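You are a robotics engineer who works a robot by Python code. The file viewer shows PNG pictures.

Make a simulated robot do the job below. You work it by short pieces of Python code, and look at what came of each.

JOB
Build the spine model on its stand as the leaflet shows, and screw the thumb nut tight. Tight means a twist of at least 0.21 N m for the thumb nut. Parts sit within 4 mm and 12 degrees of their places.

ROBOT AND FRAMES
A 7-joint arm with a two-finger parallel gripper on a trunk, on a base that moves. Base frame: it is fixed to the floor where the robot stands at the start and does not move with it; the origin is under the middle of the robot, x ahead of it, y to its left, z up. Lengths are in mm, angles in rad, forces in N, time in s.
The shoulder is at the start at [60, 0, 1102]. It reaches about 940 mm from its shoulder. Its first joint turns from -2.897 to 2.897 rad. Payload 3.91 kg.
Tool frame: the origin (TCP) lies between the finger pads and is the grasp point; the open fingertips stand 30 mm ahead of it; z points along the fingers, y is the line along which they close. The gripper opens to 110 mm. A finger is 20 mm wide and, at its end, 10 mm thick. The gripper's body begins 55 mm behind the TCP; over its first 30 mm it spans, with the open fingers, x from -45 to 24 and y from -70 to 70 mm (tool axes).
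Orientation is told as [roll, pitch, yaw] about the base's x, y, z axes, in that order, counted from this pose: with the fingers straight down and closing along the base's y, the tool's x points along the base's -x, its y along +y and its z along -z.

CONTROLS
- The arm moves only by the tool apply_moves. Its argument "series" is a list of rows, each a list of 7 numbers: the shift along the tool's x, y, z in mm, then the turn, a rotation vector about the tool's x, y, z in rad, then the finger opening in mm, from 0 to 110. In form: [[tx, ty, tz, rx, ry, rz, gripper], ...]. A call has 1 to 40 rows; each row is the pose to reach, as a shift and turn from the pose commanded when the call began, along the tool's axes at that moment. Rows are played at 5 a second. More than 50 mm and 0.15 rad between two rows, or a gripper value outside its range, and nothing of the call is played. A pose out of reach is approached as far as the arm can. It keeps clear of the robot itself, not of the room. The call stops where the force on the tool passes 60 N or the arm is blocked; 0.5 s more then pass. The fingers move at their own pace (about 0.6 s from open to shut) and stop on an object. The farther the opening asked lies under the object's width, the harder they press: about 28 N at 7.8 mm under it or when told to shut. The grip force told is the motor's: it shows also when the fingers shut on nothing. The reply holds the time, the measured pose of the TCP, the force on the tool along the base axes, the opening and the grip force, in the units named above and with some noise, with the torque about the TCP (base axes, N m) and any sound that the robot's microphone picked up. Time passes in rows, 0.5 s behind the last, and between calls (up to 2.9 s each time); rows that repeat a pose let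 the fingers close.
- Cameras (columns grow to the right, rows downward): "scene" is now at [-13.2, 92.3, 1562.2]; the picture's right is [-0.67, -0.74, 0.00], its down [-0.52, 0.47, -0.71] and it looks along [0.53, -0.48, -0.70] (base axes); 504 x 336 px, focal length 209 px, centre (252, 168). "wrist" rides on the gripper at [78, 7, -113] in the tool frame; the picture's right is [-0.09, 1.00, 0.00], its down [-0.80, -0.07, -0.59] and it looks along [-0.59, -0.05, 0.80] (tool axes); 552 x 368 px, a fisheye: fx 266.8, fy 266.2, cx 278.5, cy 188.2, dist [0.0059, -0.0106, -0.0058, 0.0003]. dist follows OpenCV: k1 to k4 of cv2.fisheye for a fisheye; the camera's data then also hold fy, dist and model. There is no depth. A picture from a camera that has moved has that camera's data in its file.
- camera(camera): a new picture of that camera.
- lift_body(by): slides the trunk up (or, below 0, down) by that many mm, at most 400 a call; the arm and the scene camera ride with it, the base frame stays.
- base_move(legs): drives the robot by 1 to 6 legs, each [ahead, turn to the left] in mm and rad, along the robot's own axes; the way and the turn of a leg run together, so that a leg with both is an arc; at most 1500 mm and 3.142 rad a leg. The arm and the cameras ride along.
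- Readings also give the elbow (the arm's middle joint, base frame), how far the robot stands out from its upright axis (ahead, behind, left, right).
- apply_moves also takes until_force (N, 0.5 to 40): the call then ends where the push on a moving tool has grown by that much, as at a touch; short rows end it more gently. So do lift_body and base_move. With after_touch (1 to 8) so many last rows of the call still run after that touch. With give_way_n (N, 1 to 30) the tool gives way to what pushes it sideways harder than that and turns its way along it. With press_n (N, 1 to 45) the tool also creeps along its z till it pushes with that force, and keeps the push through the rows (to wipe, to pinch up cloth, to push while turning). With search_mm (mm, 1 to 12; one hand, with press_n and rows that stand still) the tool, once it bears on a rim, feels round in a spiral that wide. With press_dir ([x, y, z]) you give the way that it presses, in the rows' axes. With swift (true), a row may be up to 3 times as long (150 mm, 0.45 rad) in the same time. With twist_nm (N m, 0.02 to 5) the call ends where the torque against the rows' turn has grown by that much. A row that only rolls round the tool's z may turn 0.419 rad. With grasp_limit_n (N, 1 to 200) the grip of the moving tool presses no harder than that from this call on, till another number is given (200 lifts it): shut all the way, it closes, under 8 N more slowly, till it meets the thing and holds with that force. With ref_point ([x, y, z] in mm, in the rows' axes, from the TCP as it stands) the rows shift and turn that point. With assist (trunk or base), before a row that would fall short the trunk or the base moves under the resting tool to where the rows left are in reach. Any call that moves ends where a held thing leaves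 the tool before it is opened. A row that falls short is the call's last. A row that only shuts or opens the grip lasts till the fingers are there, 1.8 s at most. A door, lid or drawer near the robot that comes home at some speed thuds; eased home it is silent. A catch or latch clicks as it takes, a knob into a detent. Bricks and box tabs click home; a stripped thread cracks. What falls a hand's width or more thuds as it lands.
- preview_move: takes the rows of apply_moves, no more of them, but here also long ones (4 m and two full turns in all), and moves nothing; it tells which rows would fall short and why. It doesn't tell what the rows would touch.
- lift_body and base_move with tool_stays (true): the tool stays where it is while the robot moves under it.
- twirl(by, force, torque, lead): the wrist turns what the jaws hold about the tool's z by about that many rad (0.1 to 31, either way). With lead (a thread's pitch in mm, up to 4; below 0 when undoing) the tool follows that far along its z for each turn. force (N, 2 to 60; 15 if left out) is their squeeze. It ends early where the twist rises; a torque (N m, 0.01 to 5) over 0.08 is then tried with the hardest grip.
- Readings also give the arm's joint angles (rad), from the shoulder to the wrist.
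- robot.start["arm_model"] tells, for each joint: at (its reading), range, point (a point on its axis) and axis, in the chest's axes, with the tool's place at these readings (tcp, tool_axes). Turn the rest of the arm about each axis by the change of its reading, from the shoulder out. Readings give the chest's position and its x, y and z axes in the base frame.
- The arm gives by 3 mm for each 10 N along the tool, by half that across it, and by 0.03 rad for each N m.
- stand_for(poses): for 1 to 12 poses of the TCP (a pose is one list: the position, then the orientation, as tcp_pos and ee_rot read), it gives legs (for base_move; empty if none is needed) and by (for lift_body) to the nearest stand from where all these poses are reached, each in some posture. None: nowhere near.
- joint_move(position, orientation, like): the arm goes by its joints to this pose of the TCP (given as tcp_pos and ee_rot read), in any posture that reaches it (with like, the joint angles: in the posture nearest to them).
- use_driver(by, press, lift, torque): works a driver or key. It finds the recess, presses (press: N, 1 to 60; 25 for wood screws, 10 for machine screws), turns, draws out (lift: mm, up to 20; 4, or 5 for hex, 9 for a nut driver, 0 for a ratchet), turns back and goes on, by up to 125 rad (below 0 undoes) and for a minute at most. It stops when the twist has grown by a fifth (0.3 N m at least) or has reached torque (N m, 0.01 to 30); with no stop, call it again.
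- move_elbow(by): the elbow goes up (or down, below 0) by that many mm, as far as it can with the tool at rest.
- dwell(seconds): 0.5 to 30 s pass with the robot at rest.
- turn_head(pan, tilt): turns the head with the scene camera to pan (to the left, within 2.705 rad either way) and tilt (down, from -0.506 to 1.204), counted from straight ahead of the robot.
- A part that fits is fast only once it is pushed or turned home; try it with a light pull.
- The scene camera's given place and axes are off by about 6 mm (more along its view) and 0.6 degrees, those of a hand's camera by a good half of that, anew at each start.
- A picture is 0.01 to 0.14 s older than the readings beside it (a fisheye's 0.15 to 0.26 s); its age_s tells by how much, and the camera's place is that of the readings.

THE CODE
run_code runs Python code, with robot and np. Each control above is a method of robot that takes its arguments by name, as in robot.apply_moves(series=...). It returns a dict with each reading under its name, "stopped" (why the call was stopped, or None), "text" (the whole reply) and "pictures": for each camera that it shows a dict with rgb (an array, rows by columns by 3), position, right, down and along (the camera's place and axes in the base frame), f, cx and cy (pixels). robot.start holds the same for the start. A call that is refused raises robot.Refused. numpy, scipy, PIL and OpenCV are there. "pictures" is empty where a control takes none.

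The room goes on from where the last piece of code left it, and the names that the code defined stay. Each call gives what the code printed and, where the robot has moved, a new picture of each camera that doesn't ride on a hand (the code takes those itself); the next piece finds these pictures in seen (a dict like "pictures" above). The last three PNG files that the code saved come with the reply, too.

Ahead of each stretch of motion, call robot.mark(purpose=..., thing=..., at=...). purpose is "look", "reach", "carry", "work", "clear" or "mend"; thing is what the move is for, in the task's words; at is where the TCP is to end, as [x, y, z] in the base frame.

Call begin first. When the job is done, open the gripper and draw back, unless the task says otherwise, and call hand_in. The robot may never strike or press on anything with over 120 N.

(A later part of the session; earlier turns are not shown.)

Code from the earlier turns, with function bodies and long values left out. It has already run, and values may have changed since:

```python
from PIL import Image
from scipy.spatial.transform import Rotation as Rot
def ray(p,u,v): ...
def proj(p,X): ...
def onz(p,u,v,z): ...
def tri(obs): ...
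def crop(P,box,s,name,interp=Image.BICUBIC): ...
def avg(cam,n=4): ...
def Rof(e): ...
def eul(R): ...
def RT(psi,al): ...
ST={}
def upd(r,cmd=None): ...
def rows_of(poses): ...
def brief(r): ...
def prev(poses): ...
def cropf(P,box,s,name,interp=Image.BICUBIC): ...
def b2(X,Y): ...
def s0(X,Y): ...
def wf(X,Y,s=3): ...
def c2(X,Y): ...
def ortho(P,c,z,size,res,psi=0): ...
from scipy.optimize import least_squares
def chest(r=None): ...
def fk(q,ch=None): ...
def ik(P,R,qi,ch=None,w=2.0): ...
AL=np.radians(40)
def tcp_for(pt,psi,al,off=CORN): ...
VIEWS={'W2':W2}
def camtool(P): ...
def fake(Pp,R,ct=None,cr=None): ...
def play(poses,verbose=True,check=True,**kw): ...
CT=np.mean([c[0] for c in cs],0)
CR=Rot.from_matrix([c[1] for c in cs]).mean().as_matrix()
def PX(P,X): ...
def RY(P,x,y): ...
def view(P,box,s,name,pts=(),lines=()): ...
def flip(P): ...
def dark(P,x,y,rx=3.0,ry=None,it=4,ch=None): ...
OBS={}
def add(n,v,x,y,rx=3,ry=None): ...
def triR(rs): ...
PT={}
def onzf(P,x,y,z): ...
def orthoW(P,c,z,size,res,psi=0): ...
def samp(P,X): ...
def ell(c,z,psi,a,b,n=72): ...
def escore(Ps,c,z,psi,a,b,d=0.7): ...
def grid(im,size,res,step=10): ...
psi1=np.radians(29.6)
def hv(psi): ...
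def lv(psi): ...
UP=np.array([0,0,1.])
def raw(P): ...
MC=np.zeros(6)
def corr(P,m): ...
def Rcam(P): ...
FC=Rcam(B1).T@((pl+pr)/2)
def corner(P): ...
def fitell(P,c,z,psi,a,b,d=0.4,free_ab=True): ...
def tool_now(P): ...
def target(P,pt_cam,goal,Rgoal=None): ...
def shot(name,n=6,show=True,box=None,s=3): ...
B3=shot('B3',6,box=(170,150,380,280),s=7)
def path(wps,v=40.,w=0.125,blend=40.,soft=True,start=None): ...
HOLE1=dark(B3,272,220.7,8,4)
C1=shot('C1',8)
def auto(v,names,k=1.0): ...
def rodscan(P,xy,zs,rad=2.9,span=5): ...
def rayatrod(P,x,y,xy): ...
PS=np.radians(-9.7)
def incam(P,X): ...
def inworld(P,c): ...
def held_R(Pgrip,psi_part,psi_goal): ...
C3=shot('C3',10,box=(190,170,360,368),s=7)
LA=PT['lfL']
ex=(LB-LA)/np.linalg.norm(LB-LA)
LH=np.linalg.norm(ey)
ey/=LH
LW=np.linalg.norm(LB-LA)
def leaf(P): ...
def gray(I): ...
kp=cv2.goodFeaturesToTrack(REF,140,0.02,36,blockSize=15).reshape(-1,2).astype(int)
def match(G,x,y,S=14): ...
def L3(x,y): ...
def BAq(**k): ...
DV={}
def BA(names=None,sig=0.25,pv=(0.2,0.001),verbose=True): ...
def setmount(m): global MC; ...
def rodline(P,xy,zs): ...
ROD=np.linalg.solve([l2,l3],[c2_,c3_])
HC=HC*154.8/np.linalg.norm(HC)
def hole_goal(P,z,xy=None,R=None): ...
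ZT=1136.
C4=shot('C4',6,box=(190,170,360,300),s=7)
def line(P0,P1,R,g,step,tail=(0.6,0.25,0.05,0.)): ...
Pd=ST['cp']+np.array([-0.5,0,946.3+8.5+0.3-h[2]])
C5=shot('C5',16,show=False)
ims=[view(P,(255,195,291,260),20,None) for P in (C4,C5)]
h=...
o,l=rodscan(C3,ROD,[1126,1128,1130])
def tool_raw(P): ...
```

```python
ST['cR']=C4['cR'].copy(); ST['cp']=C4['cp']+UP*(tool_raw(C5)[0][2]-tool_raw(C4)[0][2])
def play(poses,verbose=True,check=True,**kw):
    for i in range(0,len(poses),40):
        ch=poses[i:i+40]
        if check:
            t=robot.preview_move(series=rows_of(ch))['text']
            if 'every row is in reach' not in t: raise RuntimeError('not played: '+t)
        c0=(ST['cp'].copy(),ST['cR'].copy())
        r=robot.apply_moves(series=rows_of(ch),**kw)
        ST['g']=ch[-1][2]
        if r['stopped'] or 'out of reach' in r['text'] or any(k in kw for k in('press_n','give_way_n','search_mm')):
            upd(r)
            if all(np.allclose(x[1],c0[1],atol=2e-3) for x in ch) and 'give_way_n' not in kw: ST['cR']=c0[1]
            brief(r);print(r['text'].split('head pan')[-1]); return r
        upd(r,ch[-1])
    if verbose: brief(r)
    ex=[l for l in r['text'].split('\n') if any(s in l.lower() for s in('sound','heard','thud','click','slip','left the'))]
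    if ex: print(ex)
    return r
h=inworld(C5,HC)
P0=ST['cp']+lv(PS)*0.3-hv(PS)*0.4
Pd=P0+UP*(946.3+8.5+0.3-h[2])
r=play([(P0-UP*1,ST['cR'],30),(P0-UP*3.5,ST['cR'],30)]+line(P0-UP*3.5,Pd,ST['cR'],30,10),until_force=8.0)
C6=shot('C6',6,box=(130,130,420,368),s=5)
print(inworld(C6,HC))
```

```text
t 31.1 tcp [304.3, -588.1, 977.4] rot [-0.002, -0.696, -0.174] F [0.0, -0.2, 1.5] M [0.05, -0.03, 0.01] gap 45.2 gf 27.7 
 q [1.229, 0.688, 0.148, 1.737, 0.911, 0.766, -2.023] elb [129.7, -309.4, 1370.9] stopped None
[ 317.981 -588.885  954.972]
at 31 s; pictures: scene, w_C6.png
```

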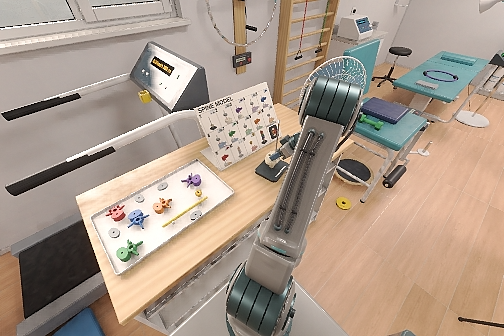

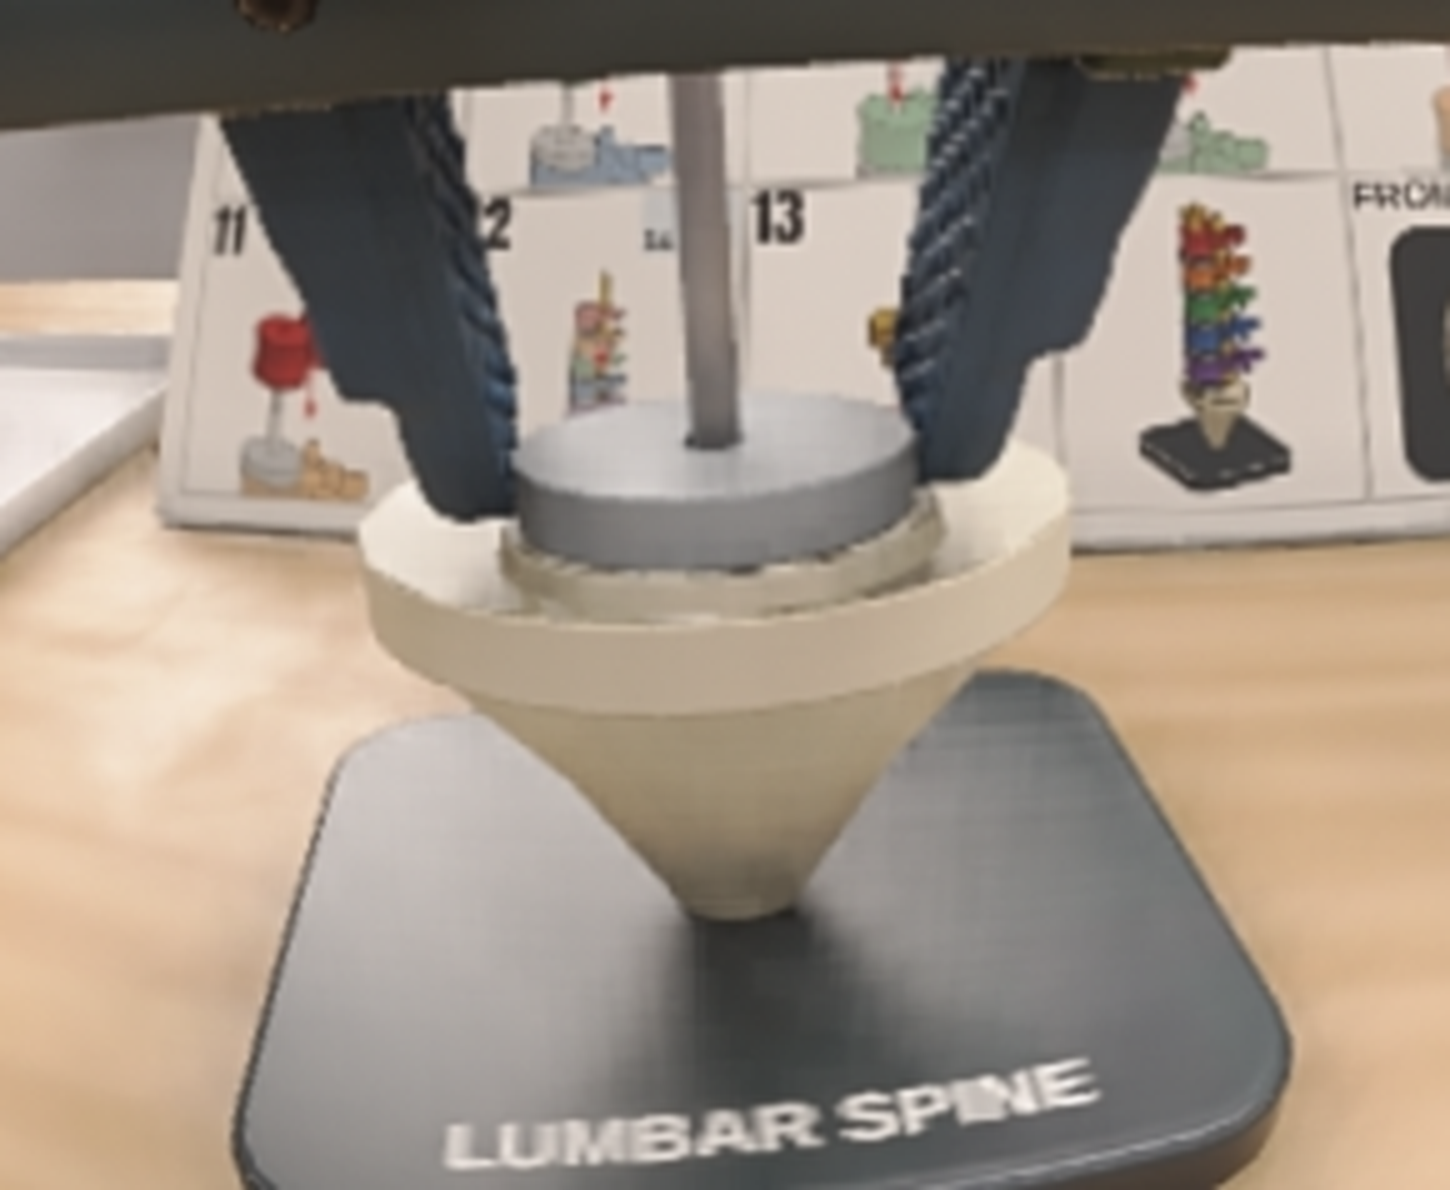

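```python
def box_pts(x,y,z,st=8):
    g=[np.linspace(a,b,max(2,int((b-a)/st)+1)) for a,b in(x,y,z)]
    X=np.stack(np.meshgrid(*g,indexing='ij'),-1).reshape(-1,3)
    on=np.zeros(len(X),bool)
    for i,(a,b) in enumerate((x,y,z)): on|=np.isclose(X[:,i],a)|np.isclose(X[:,i],b)
    return X[on]
th=np.linspace(0,2*np.pi,24,endpoint=False)
BODY={'body':box_pts((-45,24),(-72,72),(-85,-55),5),'rear':box_pts((-50,35),(-75,75),(-135,-85)),'cam':box_pts((60,105),(-18,32),(-145,-100)),
 'wrist':np.array([[52*np.cos(t),52*np.sin(t),z] for t in th for z in np.arange(-260,-134,12)])}
def fingers(g):
    out=[]
    for s in(-1,1):
        for b in (box_pts((-10,11),(g/2+1,g/2+11),(12,30),4),box_pts((-10,11),(g/2+1,g/2+20),(-55,12),5)): out.append(b*[1,s,1])
    return np.vstack(out)
ZF=862.3
OB={}   # upright cylinders: name -> (x,y,radius,top)
def set_stand(top):
    OB['rod']=(*ROD,3,ZT); OB['sacrum']=(*(ROD+hv(PS)[:2]*12),47,942)
    if top>960: OB['stack']=(*ROD,26,top); OB['arches']=(*(ROD+hv(PS)[:2]*45),27,top+7)
HEAD={'purple':28.5,'blue':156,'green':-111,'orange':-105,'red':-21}
for n in('D2','D3','D4','D5'): OB[n]=(*PT[n][:2],23,871)
for n,a in HEAD.items():
    OB[n]=(*PT[n][:2],25,889); OB[n+'_arch']=(*(PT[n][:2]+hv(np.radians(a))[:2]*35),40,897)
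OB['nut']=(*PT['nut'][:2],15,886)
set_stand(955)
LN=np.cross(ex,ey); LN*=np.sign(LN@(np.array([0,0,1100])-LA))
def clear(poses,skip=(),lim=25,sub=3):
    res={};prevp=(ST['cp'],ST['cR'],ST['g'])
    for k,pz in enumerate(poses):
      for s in np.arange(1,sub+1)/sub:
        P=prevp[0]+(pz[0]-prevp[0])*s;R=Rot.from_rotvec(Rot.from_matrix(pz[1]@prevp[1].T).as_rotvec()*s).as_matrix()@prevp[1];g=max(45 if pz[2]<=35 and prevp[2]<=35 else 0,prevp[2]+(pz[2]-prevp[2])*s)
        for part,pts in {**BODY,'fing':fingers(g)}.items():
            X=P+pts@R.T
            ds={n:np.hypot(np.maximum(0,np.hypot(X[:,0]-o[0],X[:,1]-o[1])-o[2]),np.maximum(0,X[:,2]-o[3])).min() for n,o in OB.items() if n not in skip}
            a=(X-LA)@ex;b=(X-LA)@ey;c=(X-LA)@LN
            ds['leaflet']=np.sqrt(np.maximum(0,np.maximum(-a,a-LW))**2+np.maximum(0,b-LH)**2+np.maximum(0,c)**2).min()
            ds['floor']=X[:,2].min()-ZF
            for n,d in ds.items():
                if d<lim and d<res.get((part,n),(1e9,))[0]: res[(part,n)]=(round(float(d),1),k)
      prevp=pz
    print('close:',res)
def grasp_pose(n,psi,back=0.,h=1.3,al=AL):
    R=RT(psi,al);c=np.r_[PT[n][:2],ZF+h]-hv(psi)*back
    return c-R@(CT+CR@FC),R
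psi=np.radians(28.5)
Pg,Rg=grasp_pose('purple',psi,2,2.5)
c=ST['cp'];R=ST['cR']
pp=path([(c-hv(PS)*50+UP*22,R,64),(np.array([285,-470,1015]),RT(0.05,AL),66),(np.array([440,-410,990]),RT(0.4,AL),66),(Pg-hv(psi)*28+UP*42,Rg,66)],v=38,blend=35,start=(c,R,58))
clear(pp,skip=());print(len(pp));prev(pp)
```

```text
close: {('body', 'rod'): (15.6, 0), ('fing', 'rod'): (17.7, 0), ('fing', 'sacrum'): (9.9, 0)}
17
every row is in reach
at 31 s; pictures: scene
```

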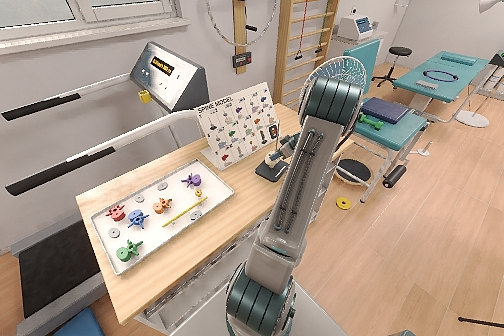

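```python
robot.mark(purpose='clear',thing='first disc',at=(c-hv(PS)*50+UP*22).round().tolist())
r=play([(c,R,58)],verbose=False)
robot.mark(purpose='reach',thing='purple vertebra',at=Pg.round().tolist())
r=play(pp)
E1=shot('E1',8)
view(E1,(200,190,350,300),10,'a.png',[PX(E1,PT['purple'])])
```

```text
t 35.6 tcp [560.5, -386.6, 935.6] rot [0.001, -0.698, 0.496] F [-0.1, -0.1, -0.2] M [0.02, 0.02, 0.02] gap 66.2 gf 0.0 
 q [0.82, 0.766, 0.363, 1.801, 0.771, 0.661, -2.075] elb [258.1, -302.3, 1354.3] stopped None
at 36 s; pictures: scene, w_E1.png, a.png
```

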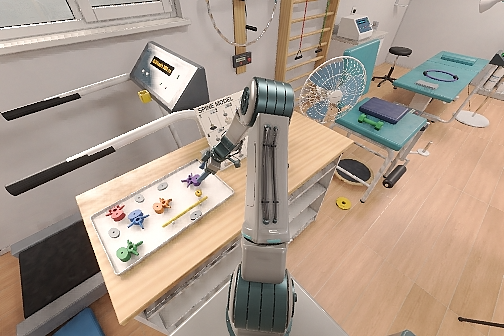

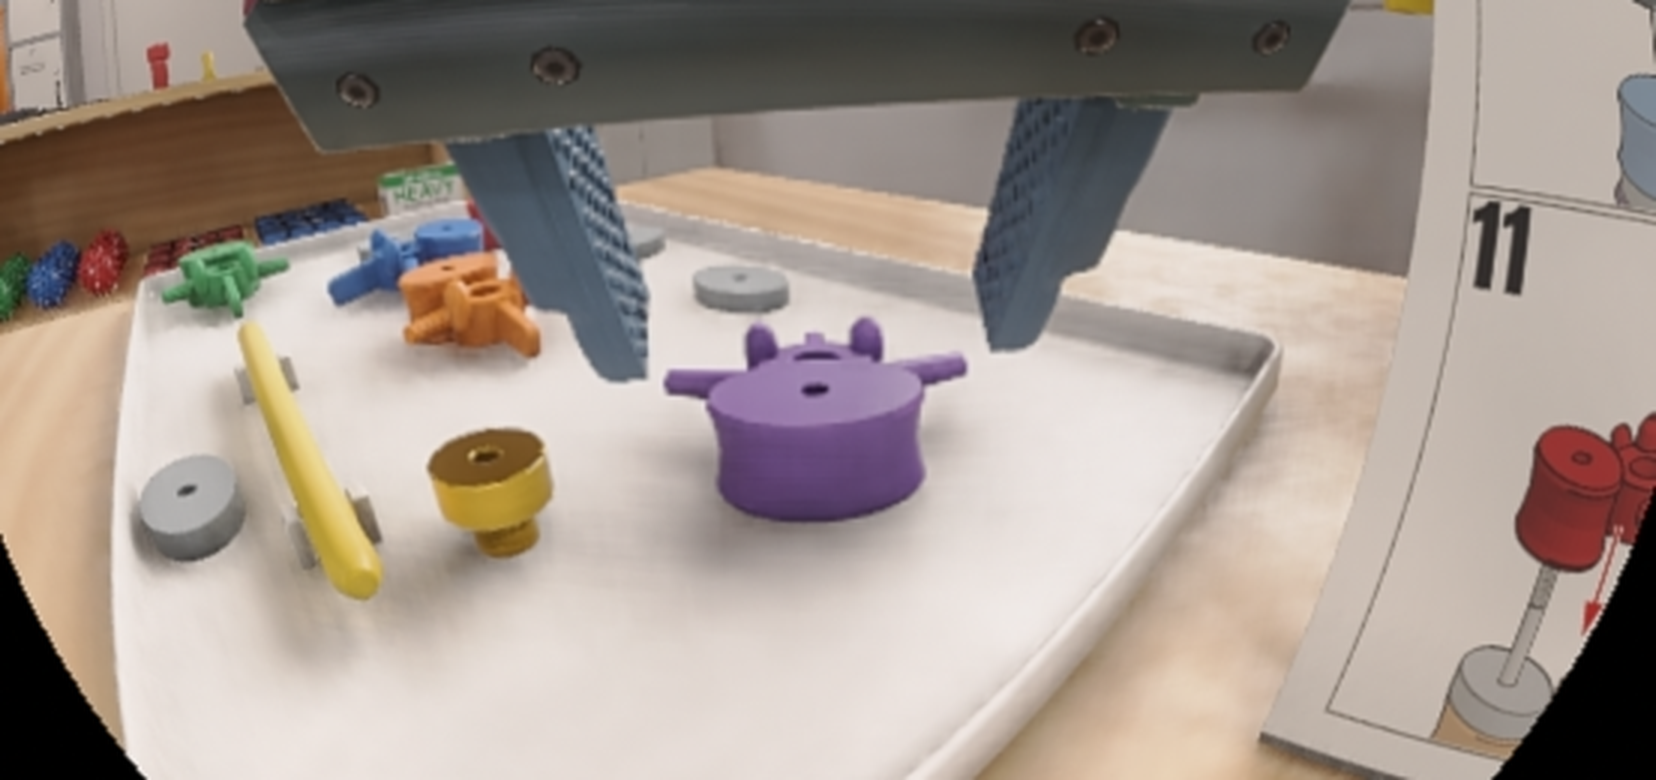

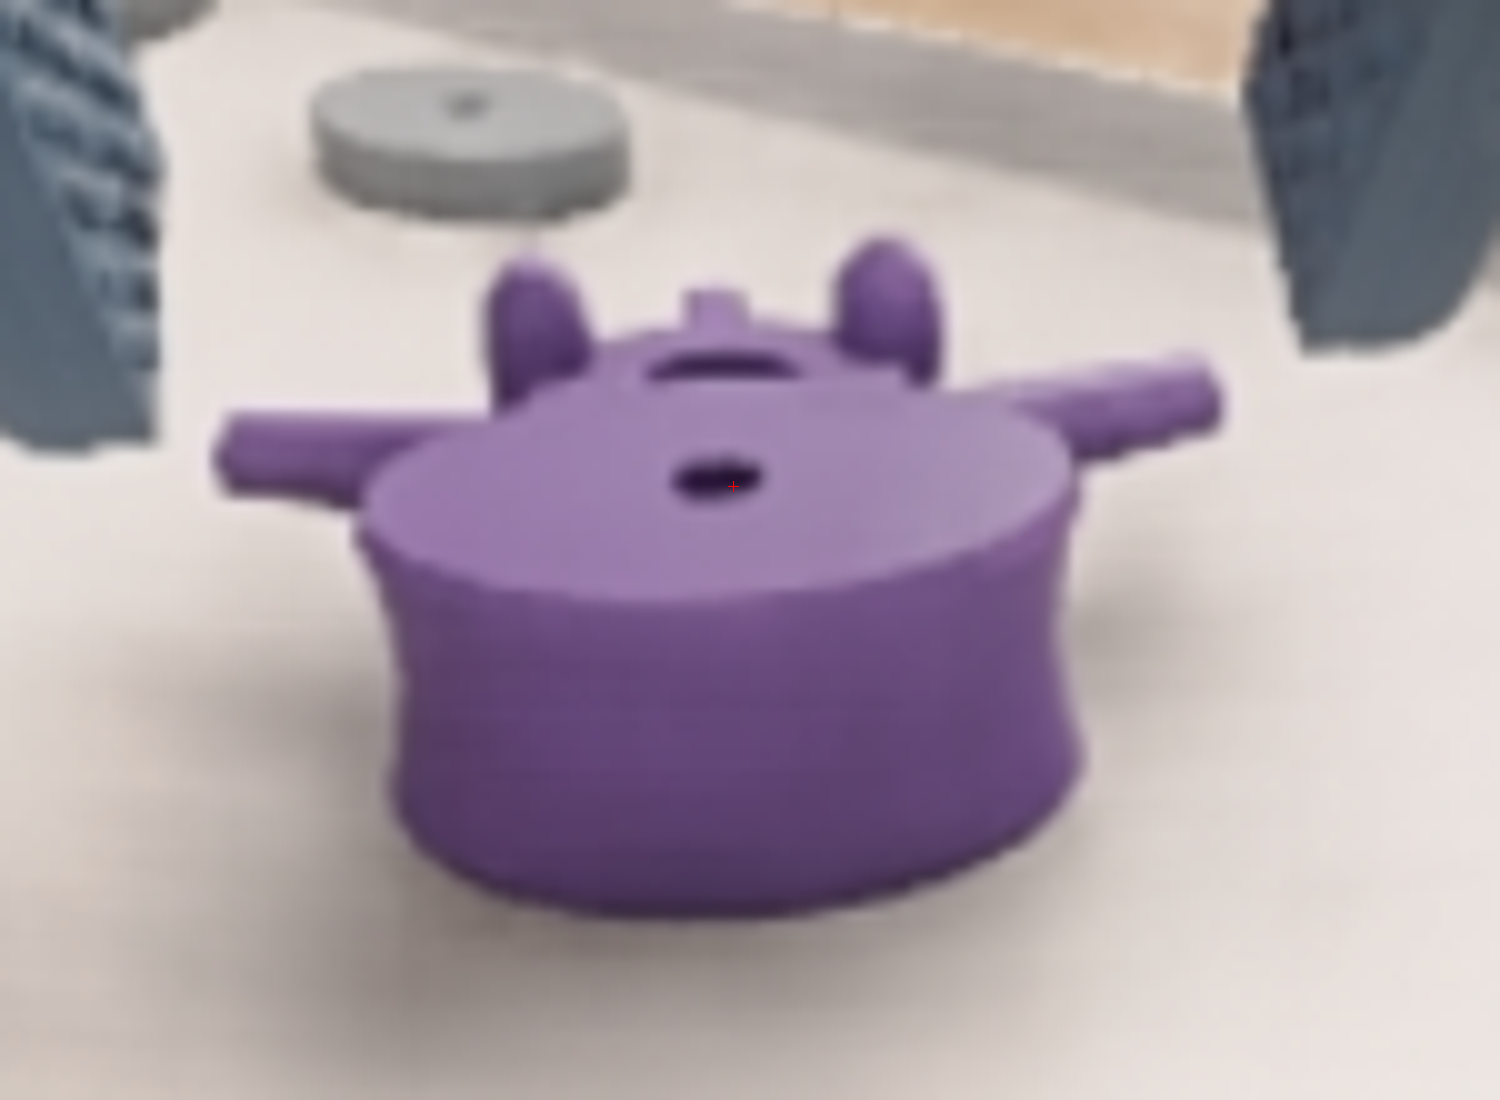

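```python
add('purple','E1',271.7,237.9,7,3.6);auto('E1',['D2','D3','orange']);add('nut','E1',486/3,108+456/3,0)
m,X=BA();setmount(m);PT.update(X)
def heading(P,hole,px,dist):
    o,d=RY(P,*px);ts=np.arange(80,400,.1);Xs=o+np.outer(ts,d);rr=np.linalg.norm(Xs[:,:2]-hole[:2],axis=1)
    i0=rr.argmin();i=i0+np.abs(rr[i0:]-dist).argmin();return np.degrees(np.arctan2(*(Xs[i]-hole)[1::-1])),Xs[i]
print('spine',heading(E1,PT['purple'],(271.6,219.2),55))
tl=triR([RY(E1,200+222/10,190+455/10),RY(C1,80+1064/6,180+450/6)]);tr=triR([RY(E1,200+1210/10,190+393/10),RY(C1,80+1398/6,180+405/6)])
for t in(tl,tr): d=t[0]-PT['purple'];print(t[1],d@hv(psi),d@lv(psi),t[0][2]-ZF)
e=fitell(E1,PT['purple'],PT['purple'][2],psi,25.5,17.5);print(np.degrees(e[0]),e[1:]);print('corner',corner(E1))
```

```text
E1 D2 [-1.3 -1.2]; E1 D3 [-0.5 -0.8]; E1 orange [-0.8 -0.3]; 
mount [1.612 0.268 1.721] [-0.147  0.128 -0.083] sd [1.149 1.996 1.284] [0.09  0.154 0.106]
A1 [-0.78 -0.17 -1.97] [ 0.04  0.04 -0.09] max res 0.44
A2 [-0.54 -0.8  -2.11] [ 0.02  0.14 -0.11] max res 0.45
B1 [-1.15 -0.25 -0.35] [-0.08  0.21 -0.1 ] max res 0.56
B2 [-1.36  1.06 -0.44] [-0.07  0.02 -0.13] max res 0.02
B3 [ 0.13  0.06 -0.12] [-0.02 -0.01  0.01] max res 0.48
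C1 [0.11 0.06 0.05] [-0.02  0.03  0.03] max res 0.32
C2 [-0.05 -0.09  0.09] [ 0.04 -0.03  0.08] max res 0.37
C3 [ 0.05  0.1  -0.03] [-0.05  0.07 -0.07] max res 0.2
E1 [-0.19 -0.16  0.06] [ 0.04 -0.03 -0.04] max res 0.24
W2 [-1.23  0.25 -0.91] [ 0.23 -0.    0.15] max res 0.33
D1 [ 469.834 -364.052  871.22 ] 5
D2 [ 491.234 -223.513  871.28 ] 8
D3 [ 708.866 -275.633  871.262] 6
D4 [ 749.511 -183.644  871.258] 3
D5 [708.89  -31.941 871.249] 3
purple [ 592.484 -365.226  888.608] 6
blue [ 689.179 -115.006  888.14 ] 4
orange [ 637.013 -179.301  888.534] 5
green [603.739   5.764 889.899] 4
red [749.348 -84.552 887.522] 2
nut [ 539.041 -309.3    886.026] 6
lfL [ 536.21  -470.878  861.451] 2
rodbase [ 317.358 -589.112  946.76 ] 2
sachole [ 345.318 -593.972  942.062] 2
spine (np.float64(25.58235628476879), array([ 642.064, -341.49 ,  880.767]))
[0.04 0.04] 26.93619730918728 39.12059237044895 18.380413531314503
[0.524 0.524] 28.90978385272401 -42.003957639944026 15.651332787092429
27.855824639024796 (np.float64(25.136597665994998), np.float64(17.792852932661127), array([ 592.68 , -365.021]))
corner [ 569.021 -378.223  906.699]
at 36 s; pictures: none, as the robot has not moved
```

```python
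ZF=862.7
def descend(P,n,psi,back,h,gap,al=AL,via=14):
    goal=np.r_[PT[n][:2],ZF+h]-hv(psi)*back
    Pg,Rg=target(P,FC,goal,RT(psi,al))
    return path([(Pg+UP*via-hv(psi)*4,Rg,gap),(Pg,Rg,gap)],v=14,blend=8),Pg,Rg
psi=np.radians(26.3)
pp,Pg,Rg=descend(E1,'purple',psi,2,2.5,66)
clear(pp,skip=('purple','purple_arch'),lim=15)
r=play(pp,until_force=5)
E2=shot('E2',6,show=False);print(corner(E2))
if not r['stopped']:
    r=play([(Pg,Rg,35.)]*2)
    E3=shot('E3',10,box=(170,150,380,280),s=7)
    q=PX(E2,PT['purple']);print(q,dark(E2,*q,8,3),dark(E3,*q,8,3),corner(E3))
```

```text
close: {('fing', 'nut'): (6.6, 4), ('fing', 'floor'): (3.2, 7)}
t 38.3 tcp [583.2, -374.3, 893.5] rot [0.005, -0.699, 0.452] F [0.0, 0.8, 0.2] M [0.0, 0.02, 0.0] gap 66.2 gf 0.1 
 q [0.78, 0.859, 0.377, 1.796, 0.85, 0.548, -2.126] elb [274.3, -317.3, 1321.2] stopped None
[ 592.61  -366.912  862.612]
t 39.1 tcp [583.2, -374.3, 893.5] rot [0.005, -0.699, 0.452] F [-0.1, 0.3, -0.1] M [-0.04, -0.07, 0.0] gap 49.1 gf 28.2 
 q [0.78, 0.859, 0.377, 1.796, 0.85, 0.548, -2.126] elb [274.3, -317.3, 1321.2] stopped None
[267.662 187.628] [268.077 188.938] [270.618 188.581] [ 592.706 -366.885  862.628]
at 39 s; pictures: scene, w_E3.png
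```

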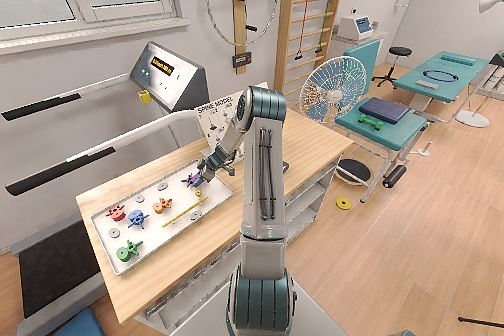

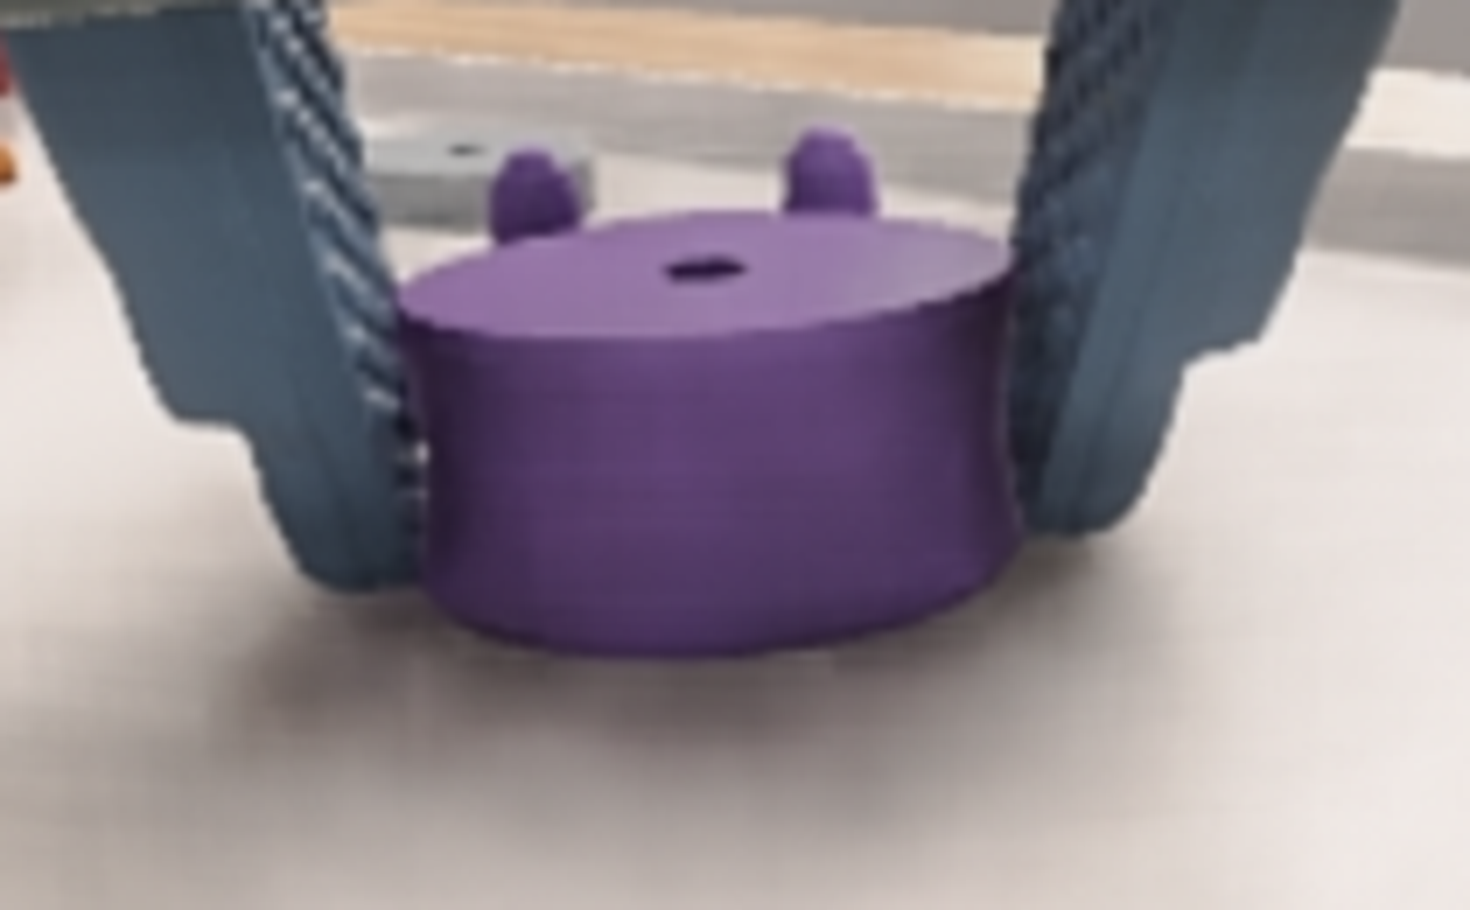

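```python
for v in('C6','E1','E2','E3'):
    P=VIEWS[v];p_,R_=tool_raw(P)
    print(v,'raw-cmd',(p_-P['cp']).round(2),(1000*Rot.from_matrix(R_@P['cR'].T).as_rotvec()).round(1),'| reading-raw',(P['tcp']-p_).round(2))
def held(P,n,psi,a,b,px,show='a.png',give=1.2):
    h=rayatrod(P,*px,PT[n][:2]); d0=np.linalg.norm(h-P['position'])
    e=fitell(P,h,h[2],psi,a,b,0.35); d1=d0*(P['gap']+give)/2/e[1]
    print('by place',d0.round(2),'z',h[2].round(2),'| by width',d1.round(2),'fit',np.degrees(e[0]).round(1),e[1].round(2),e[2].round(2),(e[3]-h[:2]).round(2))
    X_=ell(e[3],h[2],*e[:3],n=40)[0]
    if show: view(P,(int(px[0])-55,int(px[1])-25,int(px[0])+55,int(px[1])+25),14,show,PX(P,X_))
    u=incam(P,h)/d0
    return u,d0,d1
print('disc 1');held(B3,'D1',psi1,23.2,15.6,HOLE1,'b.png')
HP=dark(E3,270.6,188.6,8,3)
u,d0,d1=held(E3,'purple',psi,25.15,17.8,HP)
```

```text
C6 raw-cmd [ 0.65  0.04 -1.68] [-5.4  0.1 -0.6] | reading-raw [-0.92 -0.19 -0.55]
E1 raw-cmd [ 0.57  0.22 -0.15] [ 0.4  0.1 -0.4] | reading-raw [ 1.08 -0.87 -1.74]
E2 raw-cmd [ 2.44 -0.88 -3.05] [ 2.6 -1.4 -1.3] | reading-raw [0.37 0.08 0.54]
E3 raw-cmd [ 2.53 -0.85 -3.04] [ 2.4 -1.6 -1. ] | reading-raw [0.27 0.05 0.52]
disc 1
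by place 154.91 z 871.16 | by width 153.35 fit 29.9 23.43 15.96 [-0.1   0.08]
by place 148.92 z 888.0 | by width 151.31 fit 26.7 24.75 17.99 [ 0.25 -0.12]
at 39 s; pictures: b.png, a.png
```

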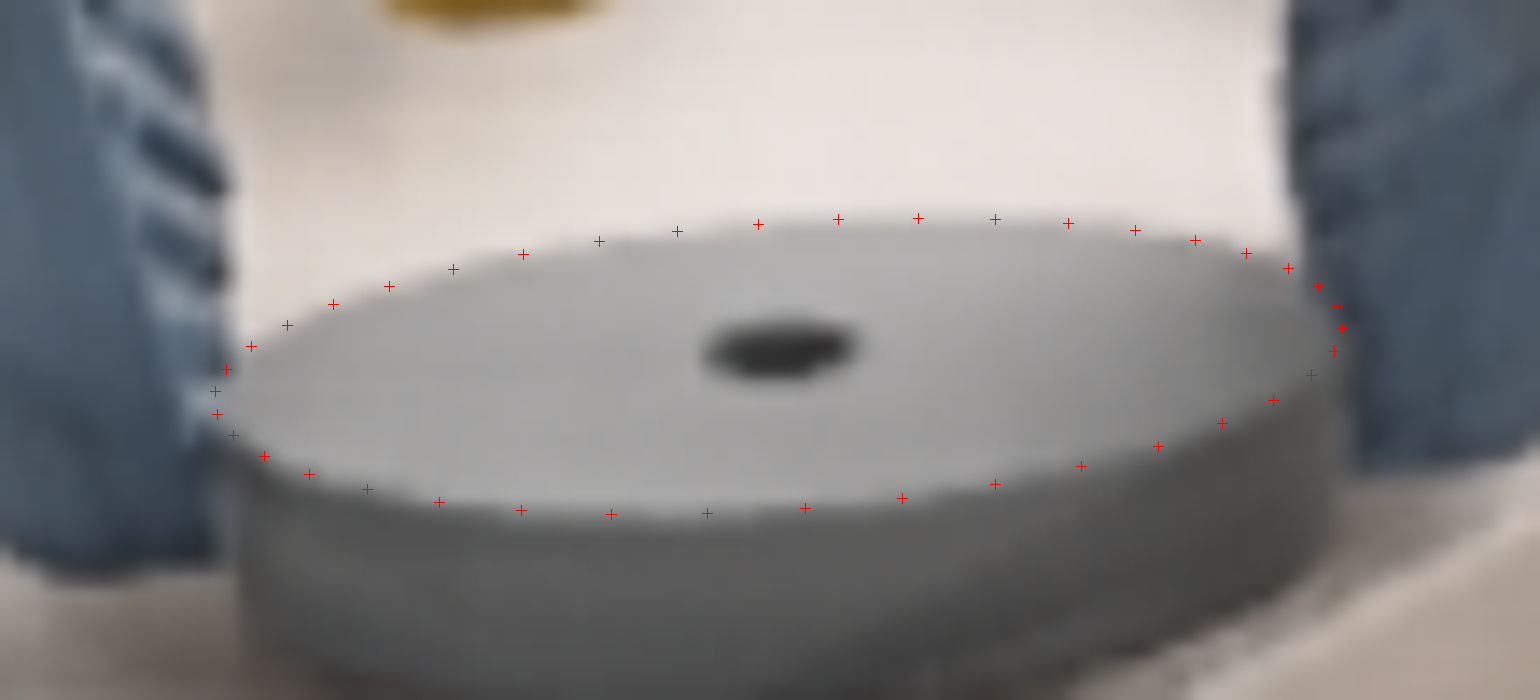

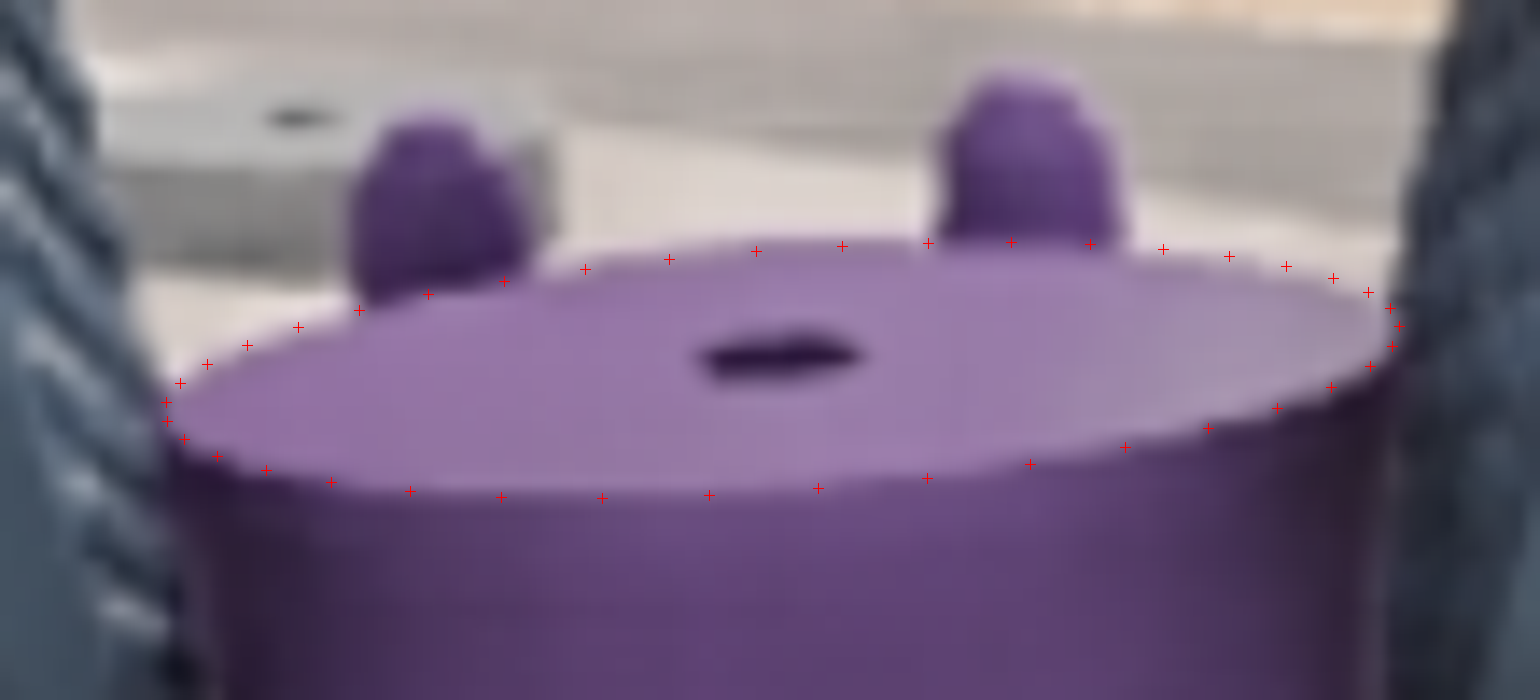

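```python
add('purple','E2',268.1,188.9,8,3)
for n in('D2','D3','orange','blue','green','nut'): print(n,PX(E2,PT[n]).round(1))
add('D3','E2',*PX(E2,PT['D3']),4.5,1.6)
def addleaf(v):
    G=gray(leaf(VIEWS[v]));k_=0
    for k,(x,y) in enumerate(kp):
        if 'L%d'%k in OBS:
            q=match(G,x,y)
            if q: OBS['L%d'%k][v]=PX(VIEWS[v],L3(*q));k_+=1
    print(v,k_)
for v in('E1','E2','C4','C6'): addleaf(v)
view(E2,(20,140,552,300),3,'a.png',[o['E2'] for o in OBS.values() if 'E2' in o])
m,X=BA(pv=(0.4,0.0015));setmount(m);PT.update(X)
print('E2 dist',np.linalg.norm(PT['purple']-E2['position']),'B3',np.linalg.norm(PT['D1']-B3['position']))
```

```text
D2 [ 19.4 239.2]
D3 [236.2 170.9]
orange [127.4 167.9]
blue [129.8 160.1]
green [ 47.4 171.2]
nut [128.  213.9]
E1 4
E2 0
C4 72
C6 23
mount [0.171 0.287 2.105] [-0.16   0.085 -0.035] sd [1.022 2.002 1.422] [0.072 0.152 0.093]
A1 [-0.46 -0.13 -1.41] [ 0.05  0.07 -0.08] max res 0.44
A2 [-0.16 -0.38 -1.62] [ 0.06  0.18 -0.11] max res 0.35
B1 [-1.14 -0.5  -0.29] [-0.09  0.23 -0.1 ] max res 0.44
B2 [-1.29  0.92 -0.44] [-0.05  0.02 -0.13] max res 0.02
B3 [ 0.38 -0.   -0.34] [ 0.   -0.05 -0.01] max res 0.35
C1 [0.28 0.09 0.09] [0.   0.01 0.03] max res 0.29
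C2 [ 0.06 -0.21  0.59] [0.03 0.02 0.09] max res 0.37
C3 [0.16 0.03 0.32] [-0.05  0.11 -0.07] max res 0.21
C4 [-0.23  0.08 -0.31] [ 0.01 -0.08 -0.01] max res 0.73
C6 [-0.09  0.09 -0.23] [-0.03 -0.02 -0.  ] max res 0.49
E1 [-0.65 -0.53  0.25] [ 0.03  0.03 -0.  ] max res 0.42
E2 [0.06 0.31 0.02] [-0.03 -0.01  0.  ] max res 0.07
W2 [-0.62 -0.01 -0.29] [ 0.22 -0.    0.14] max res 0.34
D1 [ 470.66  -365.259  870.969] 5
D2 [ 492.372 -224.567  871.001] 8
D3 [ 709.994 -276.853  870.995] 7
D4 [ 750.983 -184.7    870.992] 3
D5 [710.616 -32.596 870.984] 3
purple [ 593.82  -366.502  888.024] 7
blue [ 691.075 -115.75   887.709] 4
orange [ 638.467 -180.301  888.205] 5
green [605.791   5.64  889.393] 4
red [751.109 -85.372 887.25 ] 2
nut [ 540.399 -310.388  885.486] 6
lfL [ 536.851 -472.133  861.224] 2
rodbase [ 317.816 -590.316  946.55 ] 2
sachole [ 345.781 -595.193  941.834] 2
E2 dist 149.3020626879134 B3 154.97296120629827
at 39 s; pictures: a.png
```

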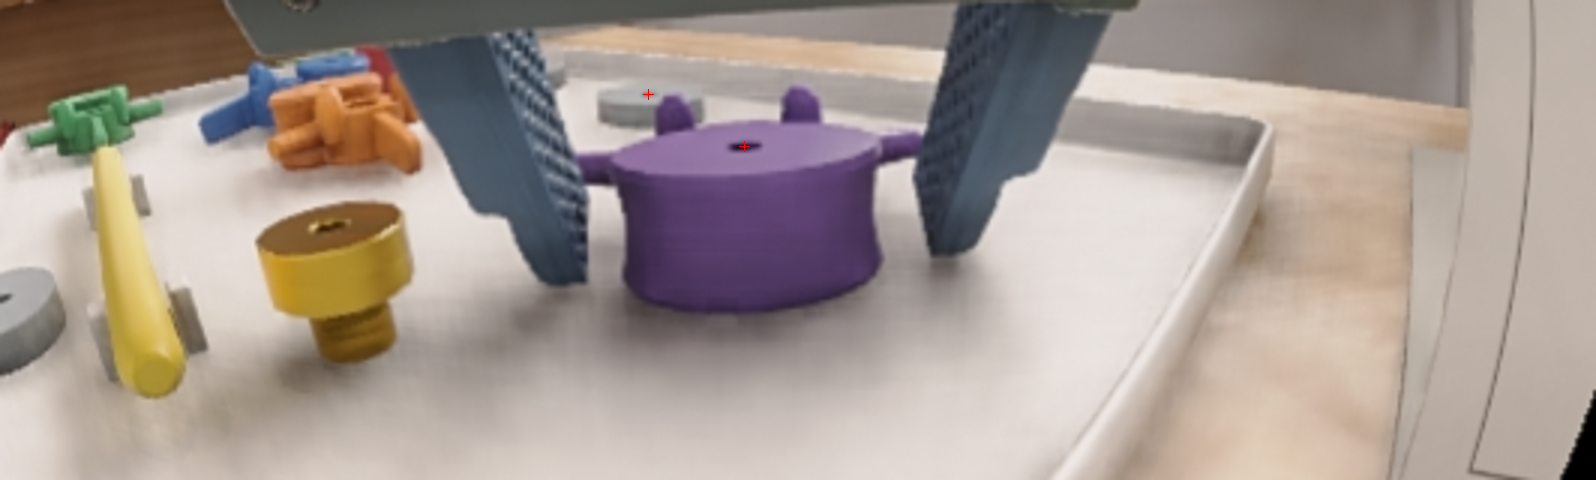

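```python
HD=HC/np.linalg.norm(HC)*154.7
print([inworld(P,HD).round(2) for P in (C4,C5,C6)])
ROD=np.mean([inworld(P,HD)[:2] for P in (C4,C5,C6)],0)+lv(PS)[:2]*0.3; print(ROD)
ZT=rayatrod(C3,190+588/7,170+571/7,ROD)[2];print(ZT)
def unit(P,px): return Rcam(P).T@RY(P,*px)[1]
HC=unit(E3,HP)*149.8; TH=25.6
RH=held_R(E3,np.radians(26.3),PS)
def ideal(pt_cam,goal,R): return np.asarray(goal,float)-R@(CT+CR@pt_cam)
OFFR=np.array([-0.5,0.3,1.5])
Pa=ideal(HC,np.r_[ROD,ZT+TH+16],RH)+OFFR
OB.pop('purple');OB.pop('purple_arch');set_stand(955)
c=ST['cp'];R=ST['cR']
pp=path([(c+UP*60,R,35),(np.array([440,-430,1120]),RT(0.2,AL),35),(Pa+UP*14+lv(PS)*60,RH,35),(Pa,RH,35)],v=40,blend=35)
clear(pp);print(len(pp))
robot.mark(purpose='carry',thing='purple vertebra',at=(Pa-UP*197).round().tolist())
r=play(pp)
E4=shot('E4',10,box=(190,150,360,330),s=6)
h=inworld(E4,HC);l,c_,o=rodline(E4,h[:2],np.arange(1040,1115,5));print(h,ROD,'rod left of hole',c_-l@h[:2],dark(E4,*HP,8,3),HP)
```

```text
[array([ 318.03, -590.58, 1132.47]), array([ 317.84, -589.79, 1129.53]), array([ 317.78, -589.72,  955.15])]
[ 317.934 -589.735]
1135.6026975705336
close: {('fing', 'nut'): (17.6, 0), ('fing', 'floor'): (9.5, 0), ('fing', 'rod'): (22.8, 13)}
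18
t 42.8 tcp [305.8, -587.6, 1181.3] rot [0.005, -0.699, -0.173] F [0.3, -0.6, -0.9] M [0.0, 0.01, 0.01] gap 49.1 gf 28.0 
 q [1.166, 0.426, 0.066, 1.525, 0.733, 1.117, -1.625] elb [145.8, -231.1, 1431.4] stopped None
[ 320.058 -589.871 1176.291] [ 317.934 -589.735] rod left of hole -0.8733333333332212 [270.791 188.548] [270.617 188.569]
at 43 s; pictures: scene, w_E4.png
```

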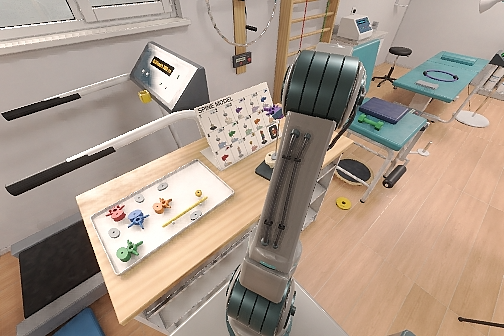

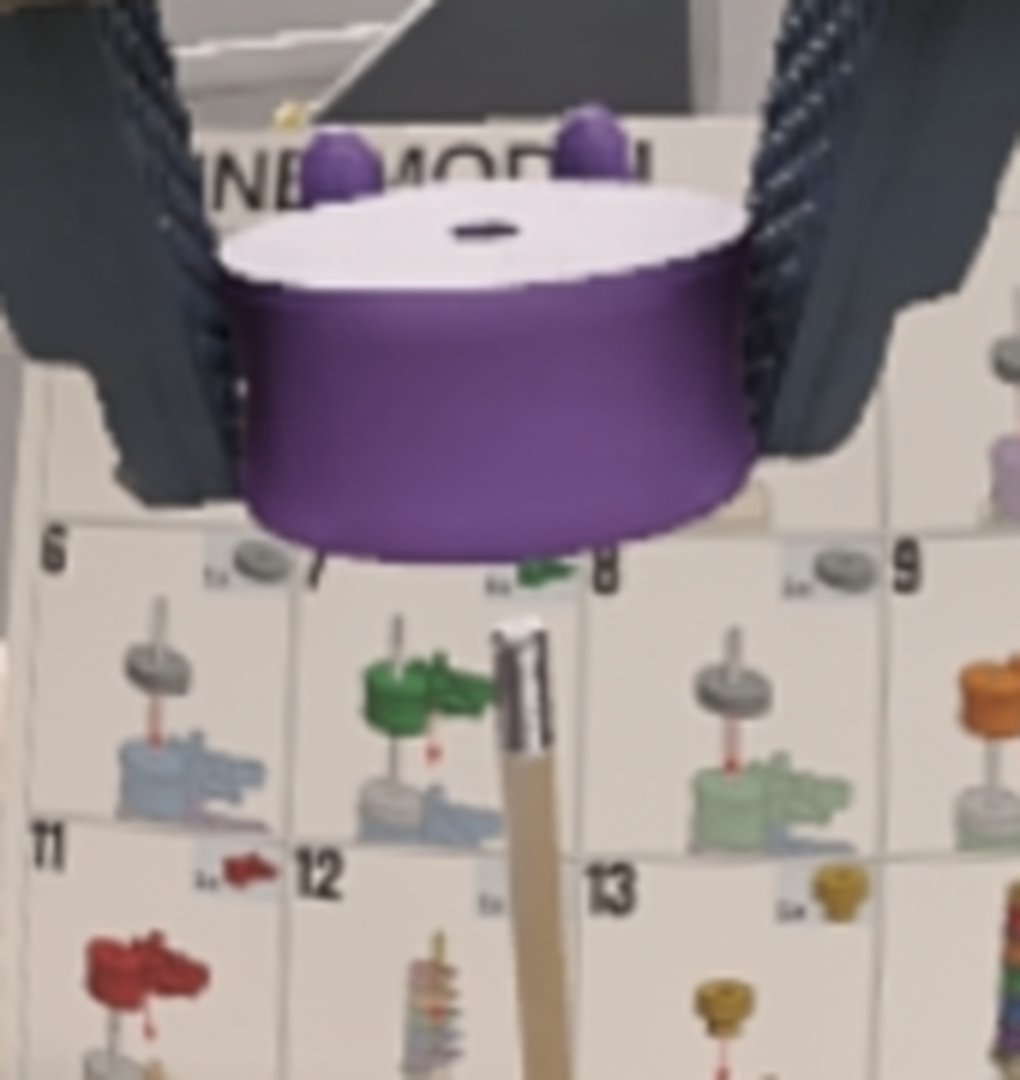

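```python
print('tip',rayatrod(E4,190+520/6,150+626/6,ROD),ZT)
for v in('C3','C4','C6','E4'):
    P=VIEWS[v];Q=corr(P,MC);p_,R_=tool_now(Q)
    print(v,'hole meas - cmd',(inworld(Q,HC)-(P['cp']+P['cR']@(CT+CR@HC))).round(2),(1000*Rot.from_matrix(R_@P['cR'].T).as_rotvec()).round(1),'hole D',inworld(Q,HD).round(2),P['q'])
addleaf('E4')
def resect(v,pv=(0.4,0.0015)):
    P=VIEWS[v];ns=[n for n in OBS if v in OBS[n] and n in PT];Xs=np.array([PT[n] for n in ns]);ob=np.array([OBS[n][v] for n in ns])
    s=least_squares(lambda d:np.r_[((PX(corr(P,MC+d),Xs)-ob)/.25).ravel(),d[:3]/pv[0],d[3:]/pv[1]],np.zeros(6),loss='soft_l1',x_scale='jac')
    DV[v]=s.x;setmount(MC);print(v,'dv',s.x[:3].round(2),np.degrees(s.x[3:]).round(2))
resect('E4');h=inworld(E4,HC);l,c_,o=rodline(E4,h[:2],np.arange(1040,1115,5));print(h,ROD,'rod left of hole',c_-l@h[:2],'tip',rayatrod(E4,190+520/6,150+626/6,ROD))
```

```text
tip [ 317.78  -590.433 1135.229] 1135.6026975705336
C3 hole meas - cmd [ 1.18 -0.75 -1.47] [-3.4 -5.3 -0.1] hole D [ 318.71 -591.72 1156.71] [ 1.164  0.429  0.063  1.525  0.742  1.115 -1.63 ]
C4 hole meas - cmd [ 3.03 -0.38 -1.36] [-7.1 -1.3  1.8] hole D [ 318.43 -590.2  1132.37] [ 1.166  0.445  0.066  1.571  0.752  1.066 -1.676]
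C6 hole meas - cmd [ 2.9  -0.15 -1.46] [-6.4 -2.7  0.8] hole D [ 317.98 -589.6   954.94] [ 1.229  0.688  0.148  1.737  0.911  0.766 -2.023]
E4 hole meas - cmd [ 2.62 -0.44 -2.41] [0.7 0.1 2.5] hole D [ 319.28 -589.89 1158.65] [ 1.166  0.426  0.066  1.525  0.733  1.117 -1.625]
E4 69
E4 dv [ 0.05  0.11 -0.09] [-0.    0.04 -0.08]
[ 320.036 -589.718 1176.433] [ 317.934 -589.735] rod left of hole -0.9933333333332257 tip [ 317.801 -590.34  1135.343]
at 43 s; pictures: none, as the robot has not moved
```

```python
def thread_rows(P,fwd,left,th,zseat,g,R=None,psi=None):
    psi=PS if psi is None else psi
    h=inworld(P,HC);R=ST['cR'] if R is None else R
    base=ST['cp']+hv(psi)*fwd+lv(psi)*left
    z=lambda zb: base+UP*(zb+th-h[2])     # pose with the part's underside at zb
    rows=[(ST['cp']*.35+z(ZT+5)*.65,R,g),(z(ZT+5),R,g)]+[(z(ZT+d),R,g) for d in(2.5,0.5,-1.2,-3,-5.5,-9,-14)]
    return rows+line(z(ZT-14),z(zseat),R,g,10,tail=(0.6,0.3,0.1,0.02,0.))
rows=thread_rows(E4,-2.3,-1.1,TH,955.0,35);print(len(rows))
r=play(rows,until_force=6)
E5=shot('E5',8,box=(130,130,420,368),s=5);print(inworld(E5,HC))
```

```text
30
t 52.1 tcp [304.8, -588.3, 986.8] rot [0.002, -0.7, -0.171] F [-0.2, 1.5, 0.2] M [-0.03, 0.02, 0.01] gap 49.1 gf 28.4 
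 q [1.229, 0.677, 0.147, 1.73, 0.899, 0.784, -2.004] elb [137.0, -302.3, 1374.8] stopped None
[ 317.587 -589.355  982.384]
at 52 s; pictures: scene, w_E5.png
```

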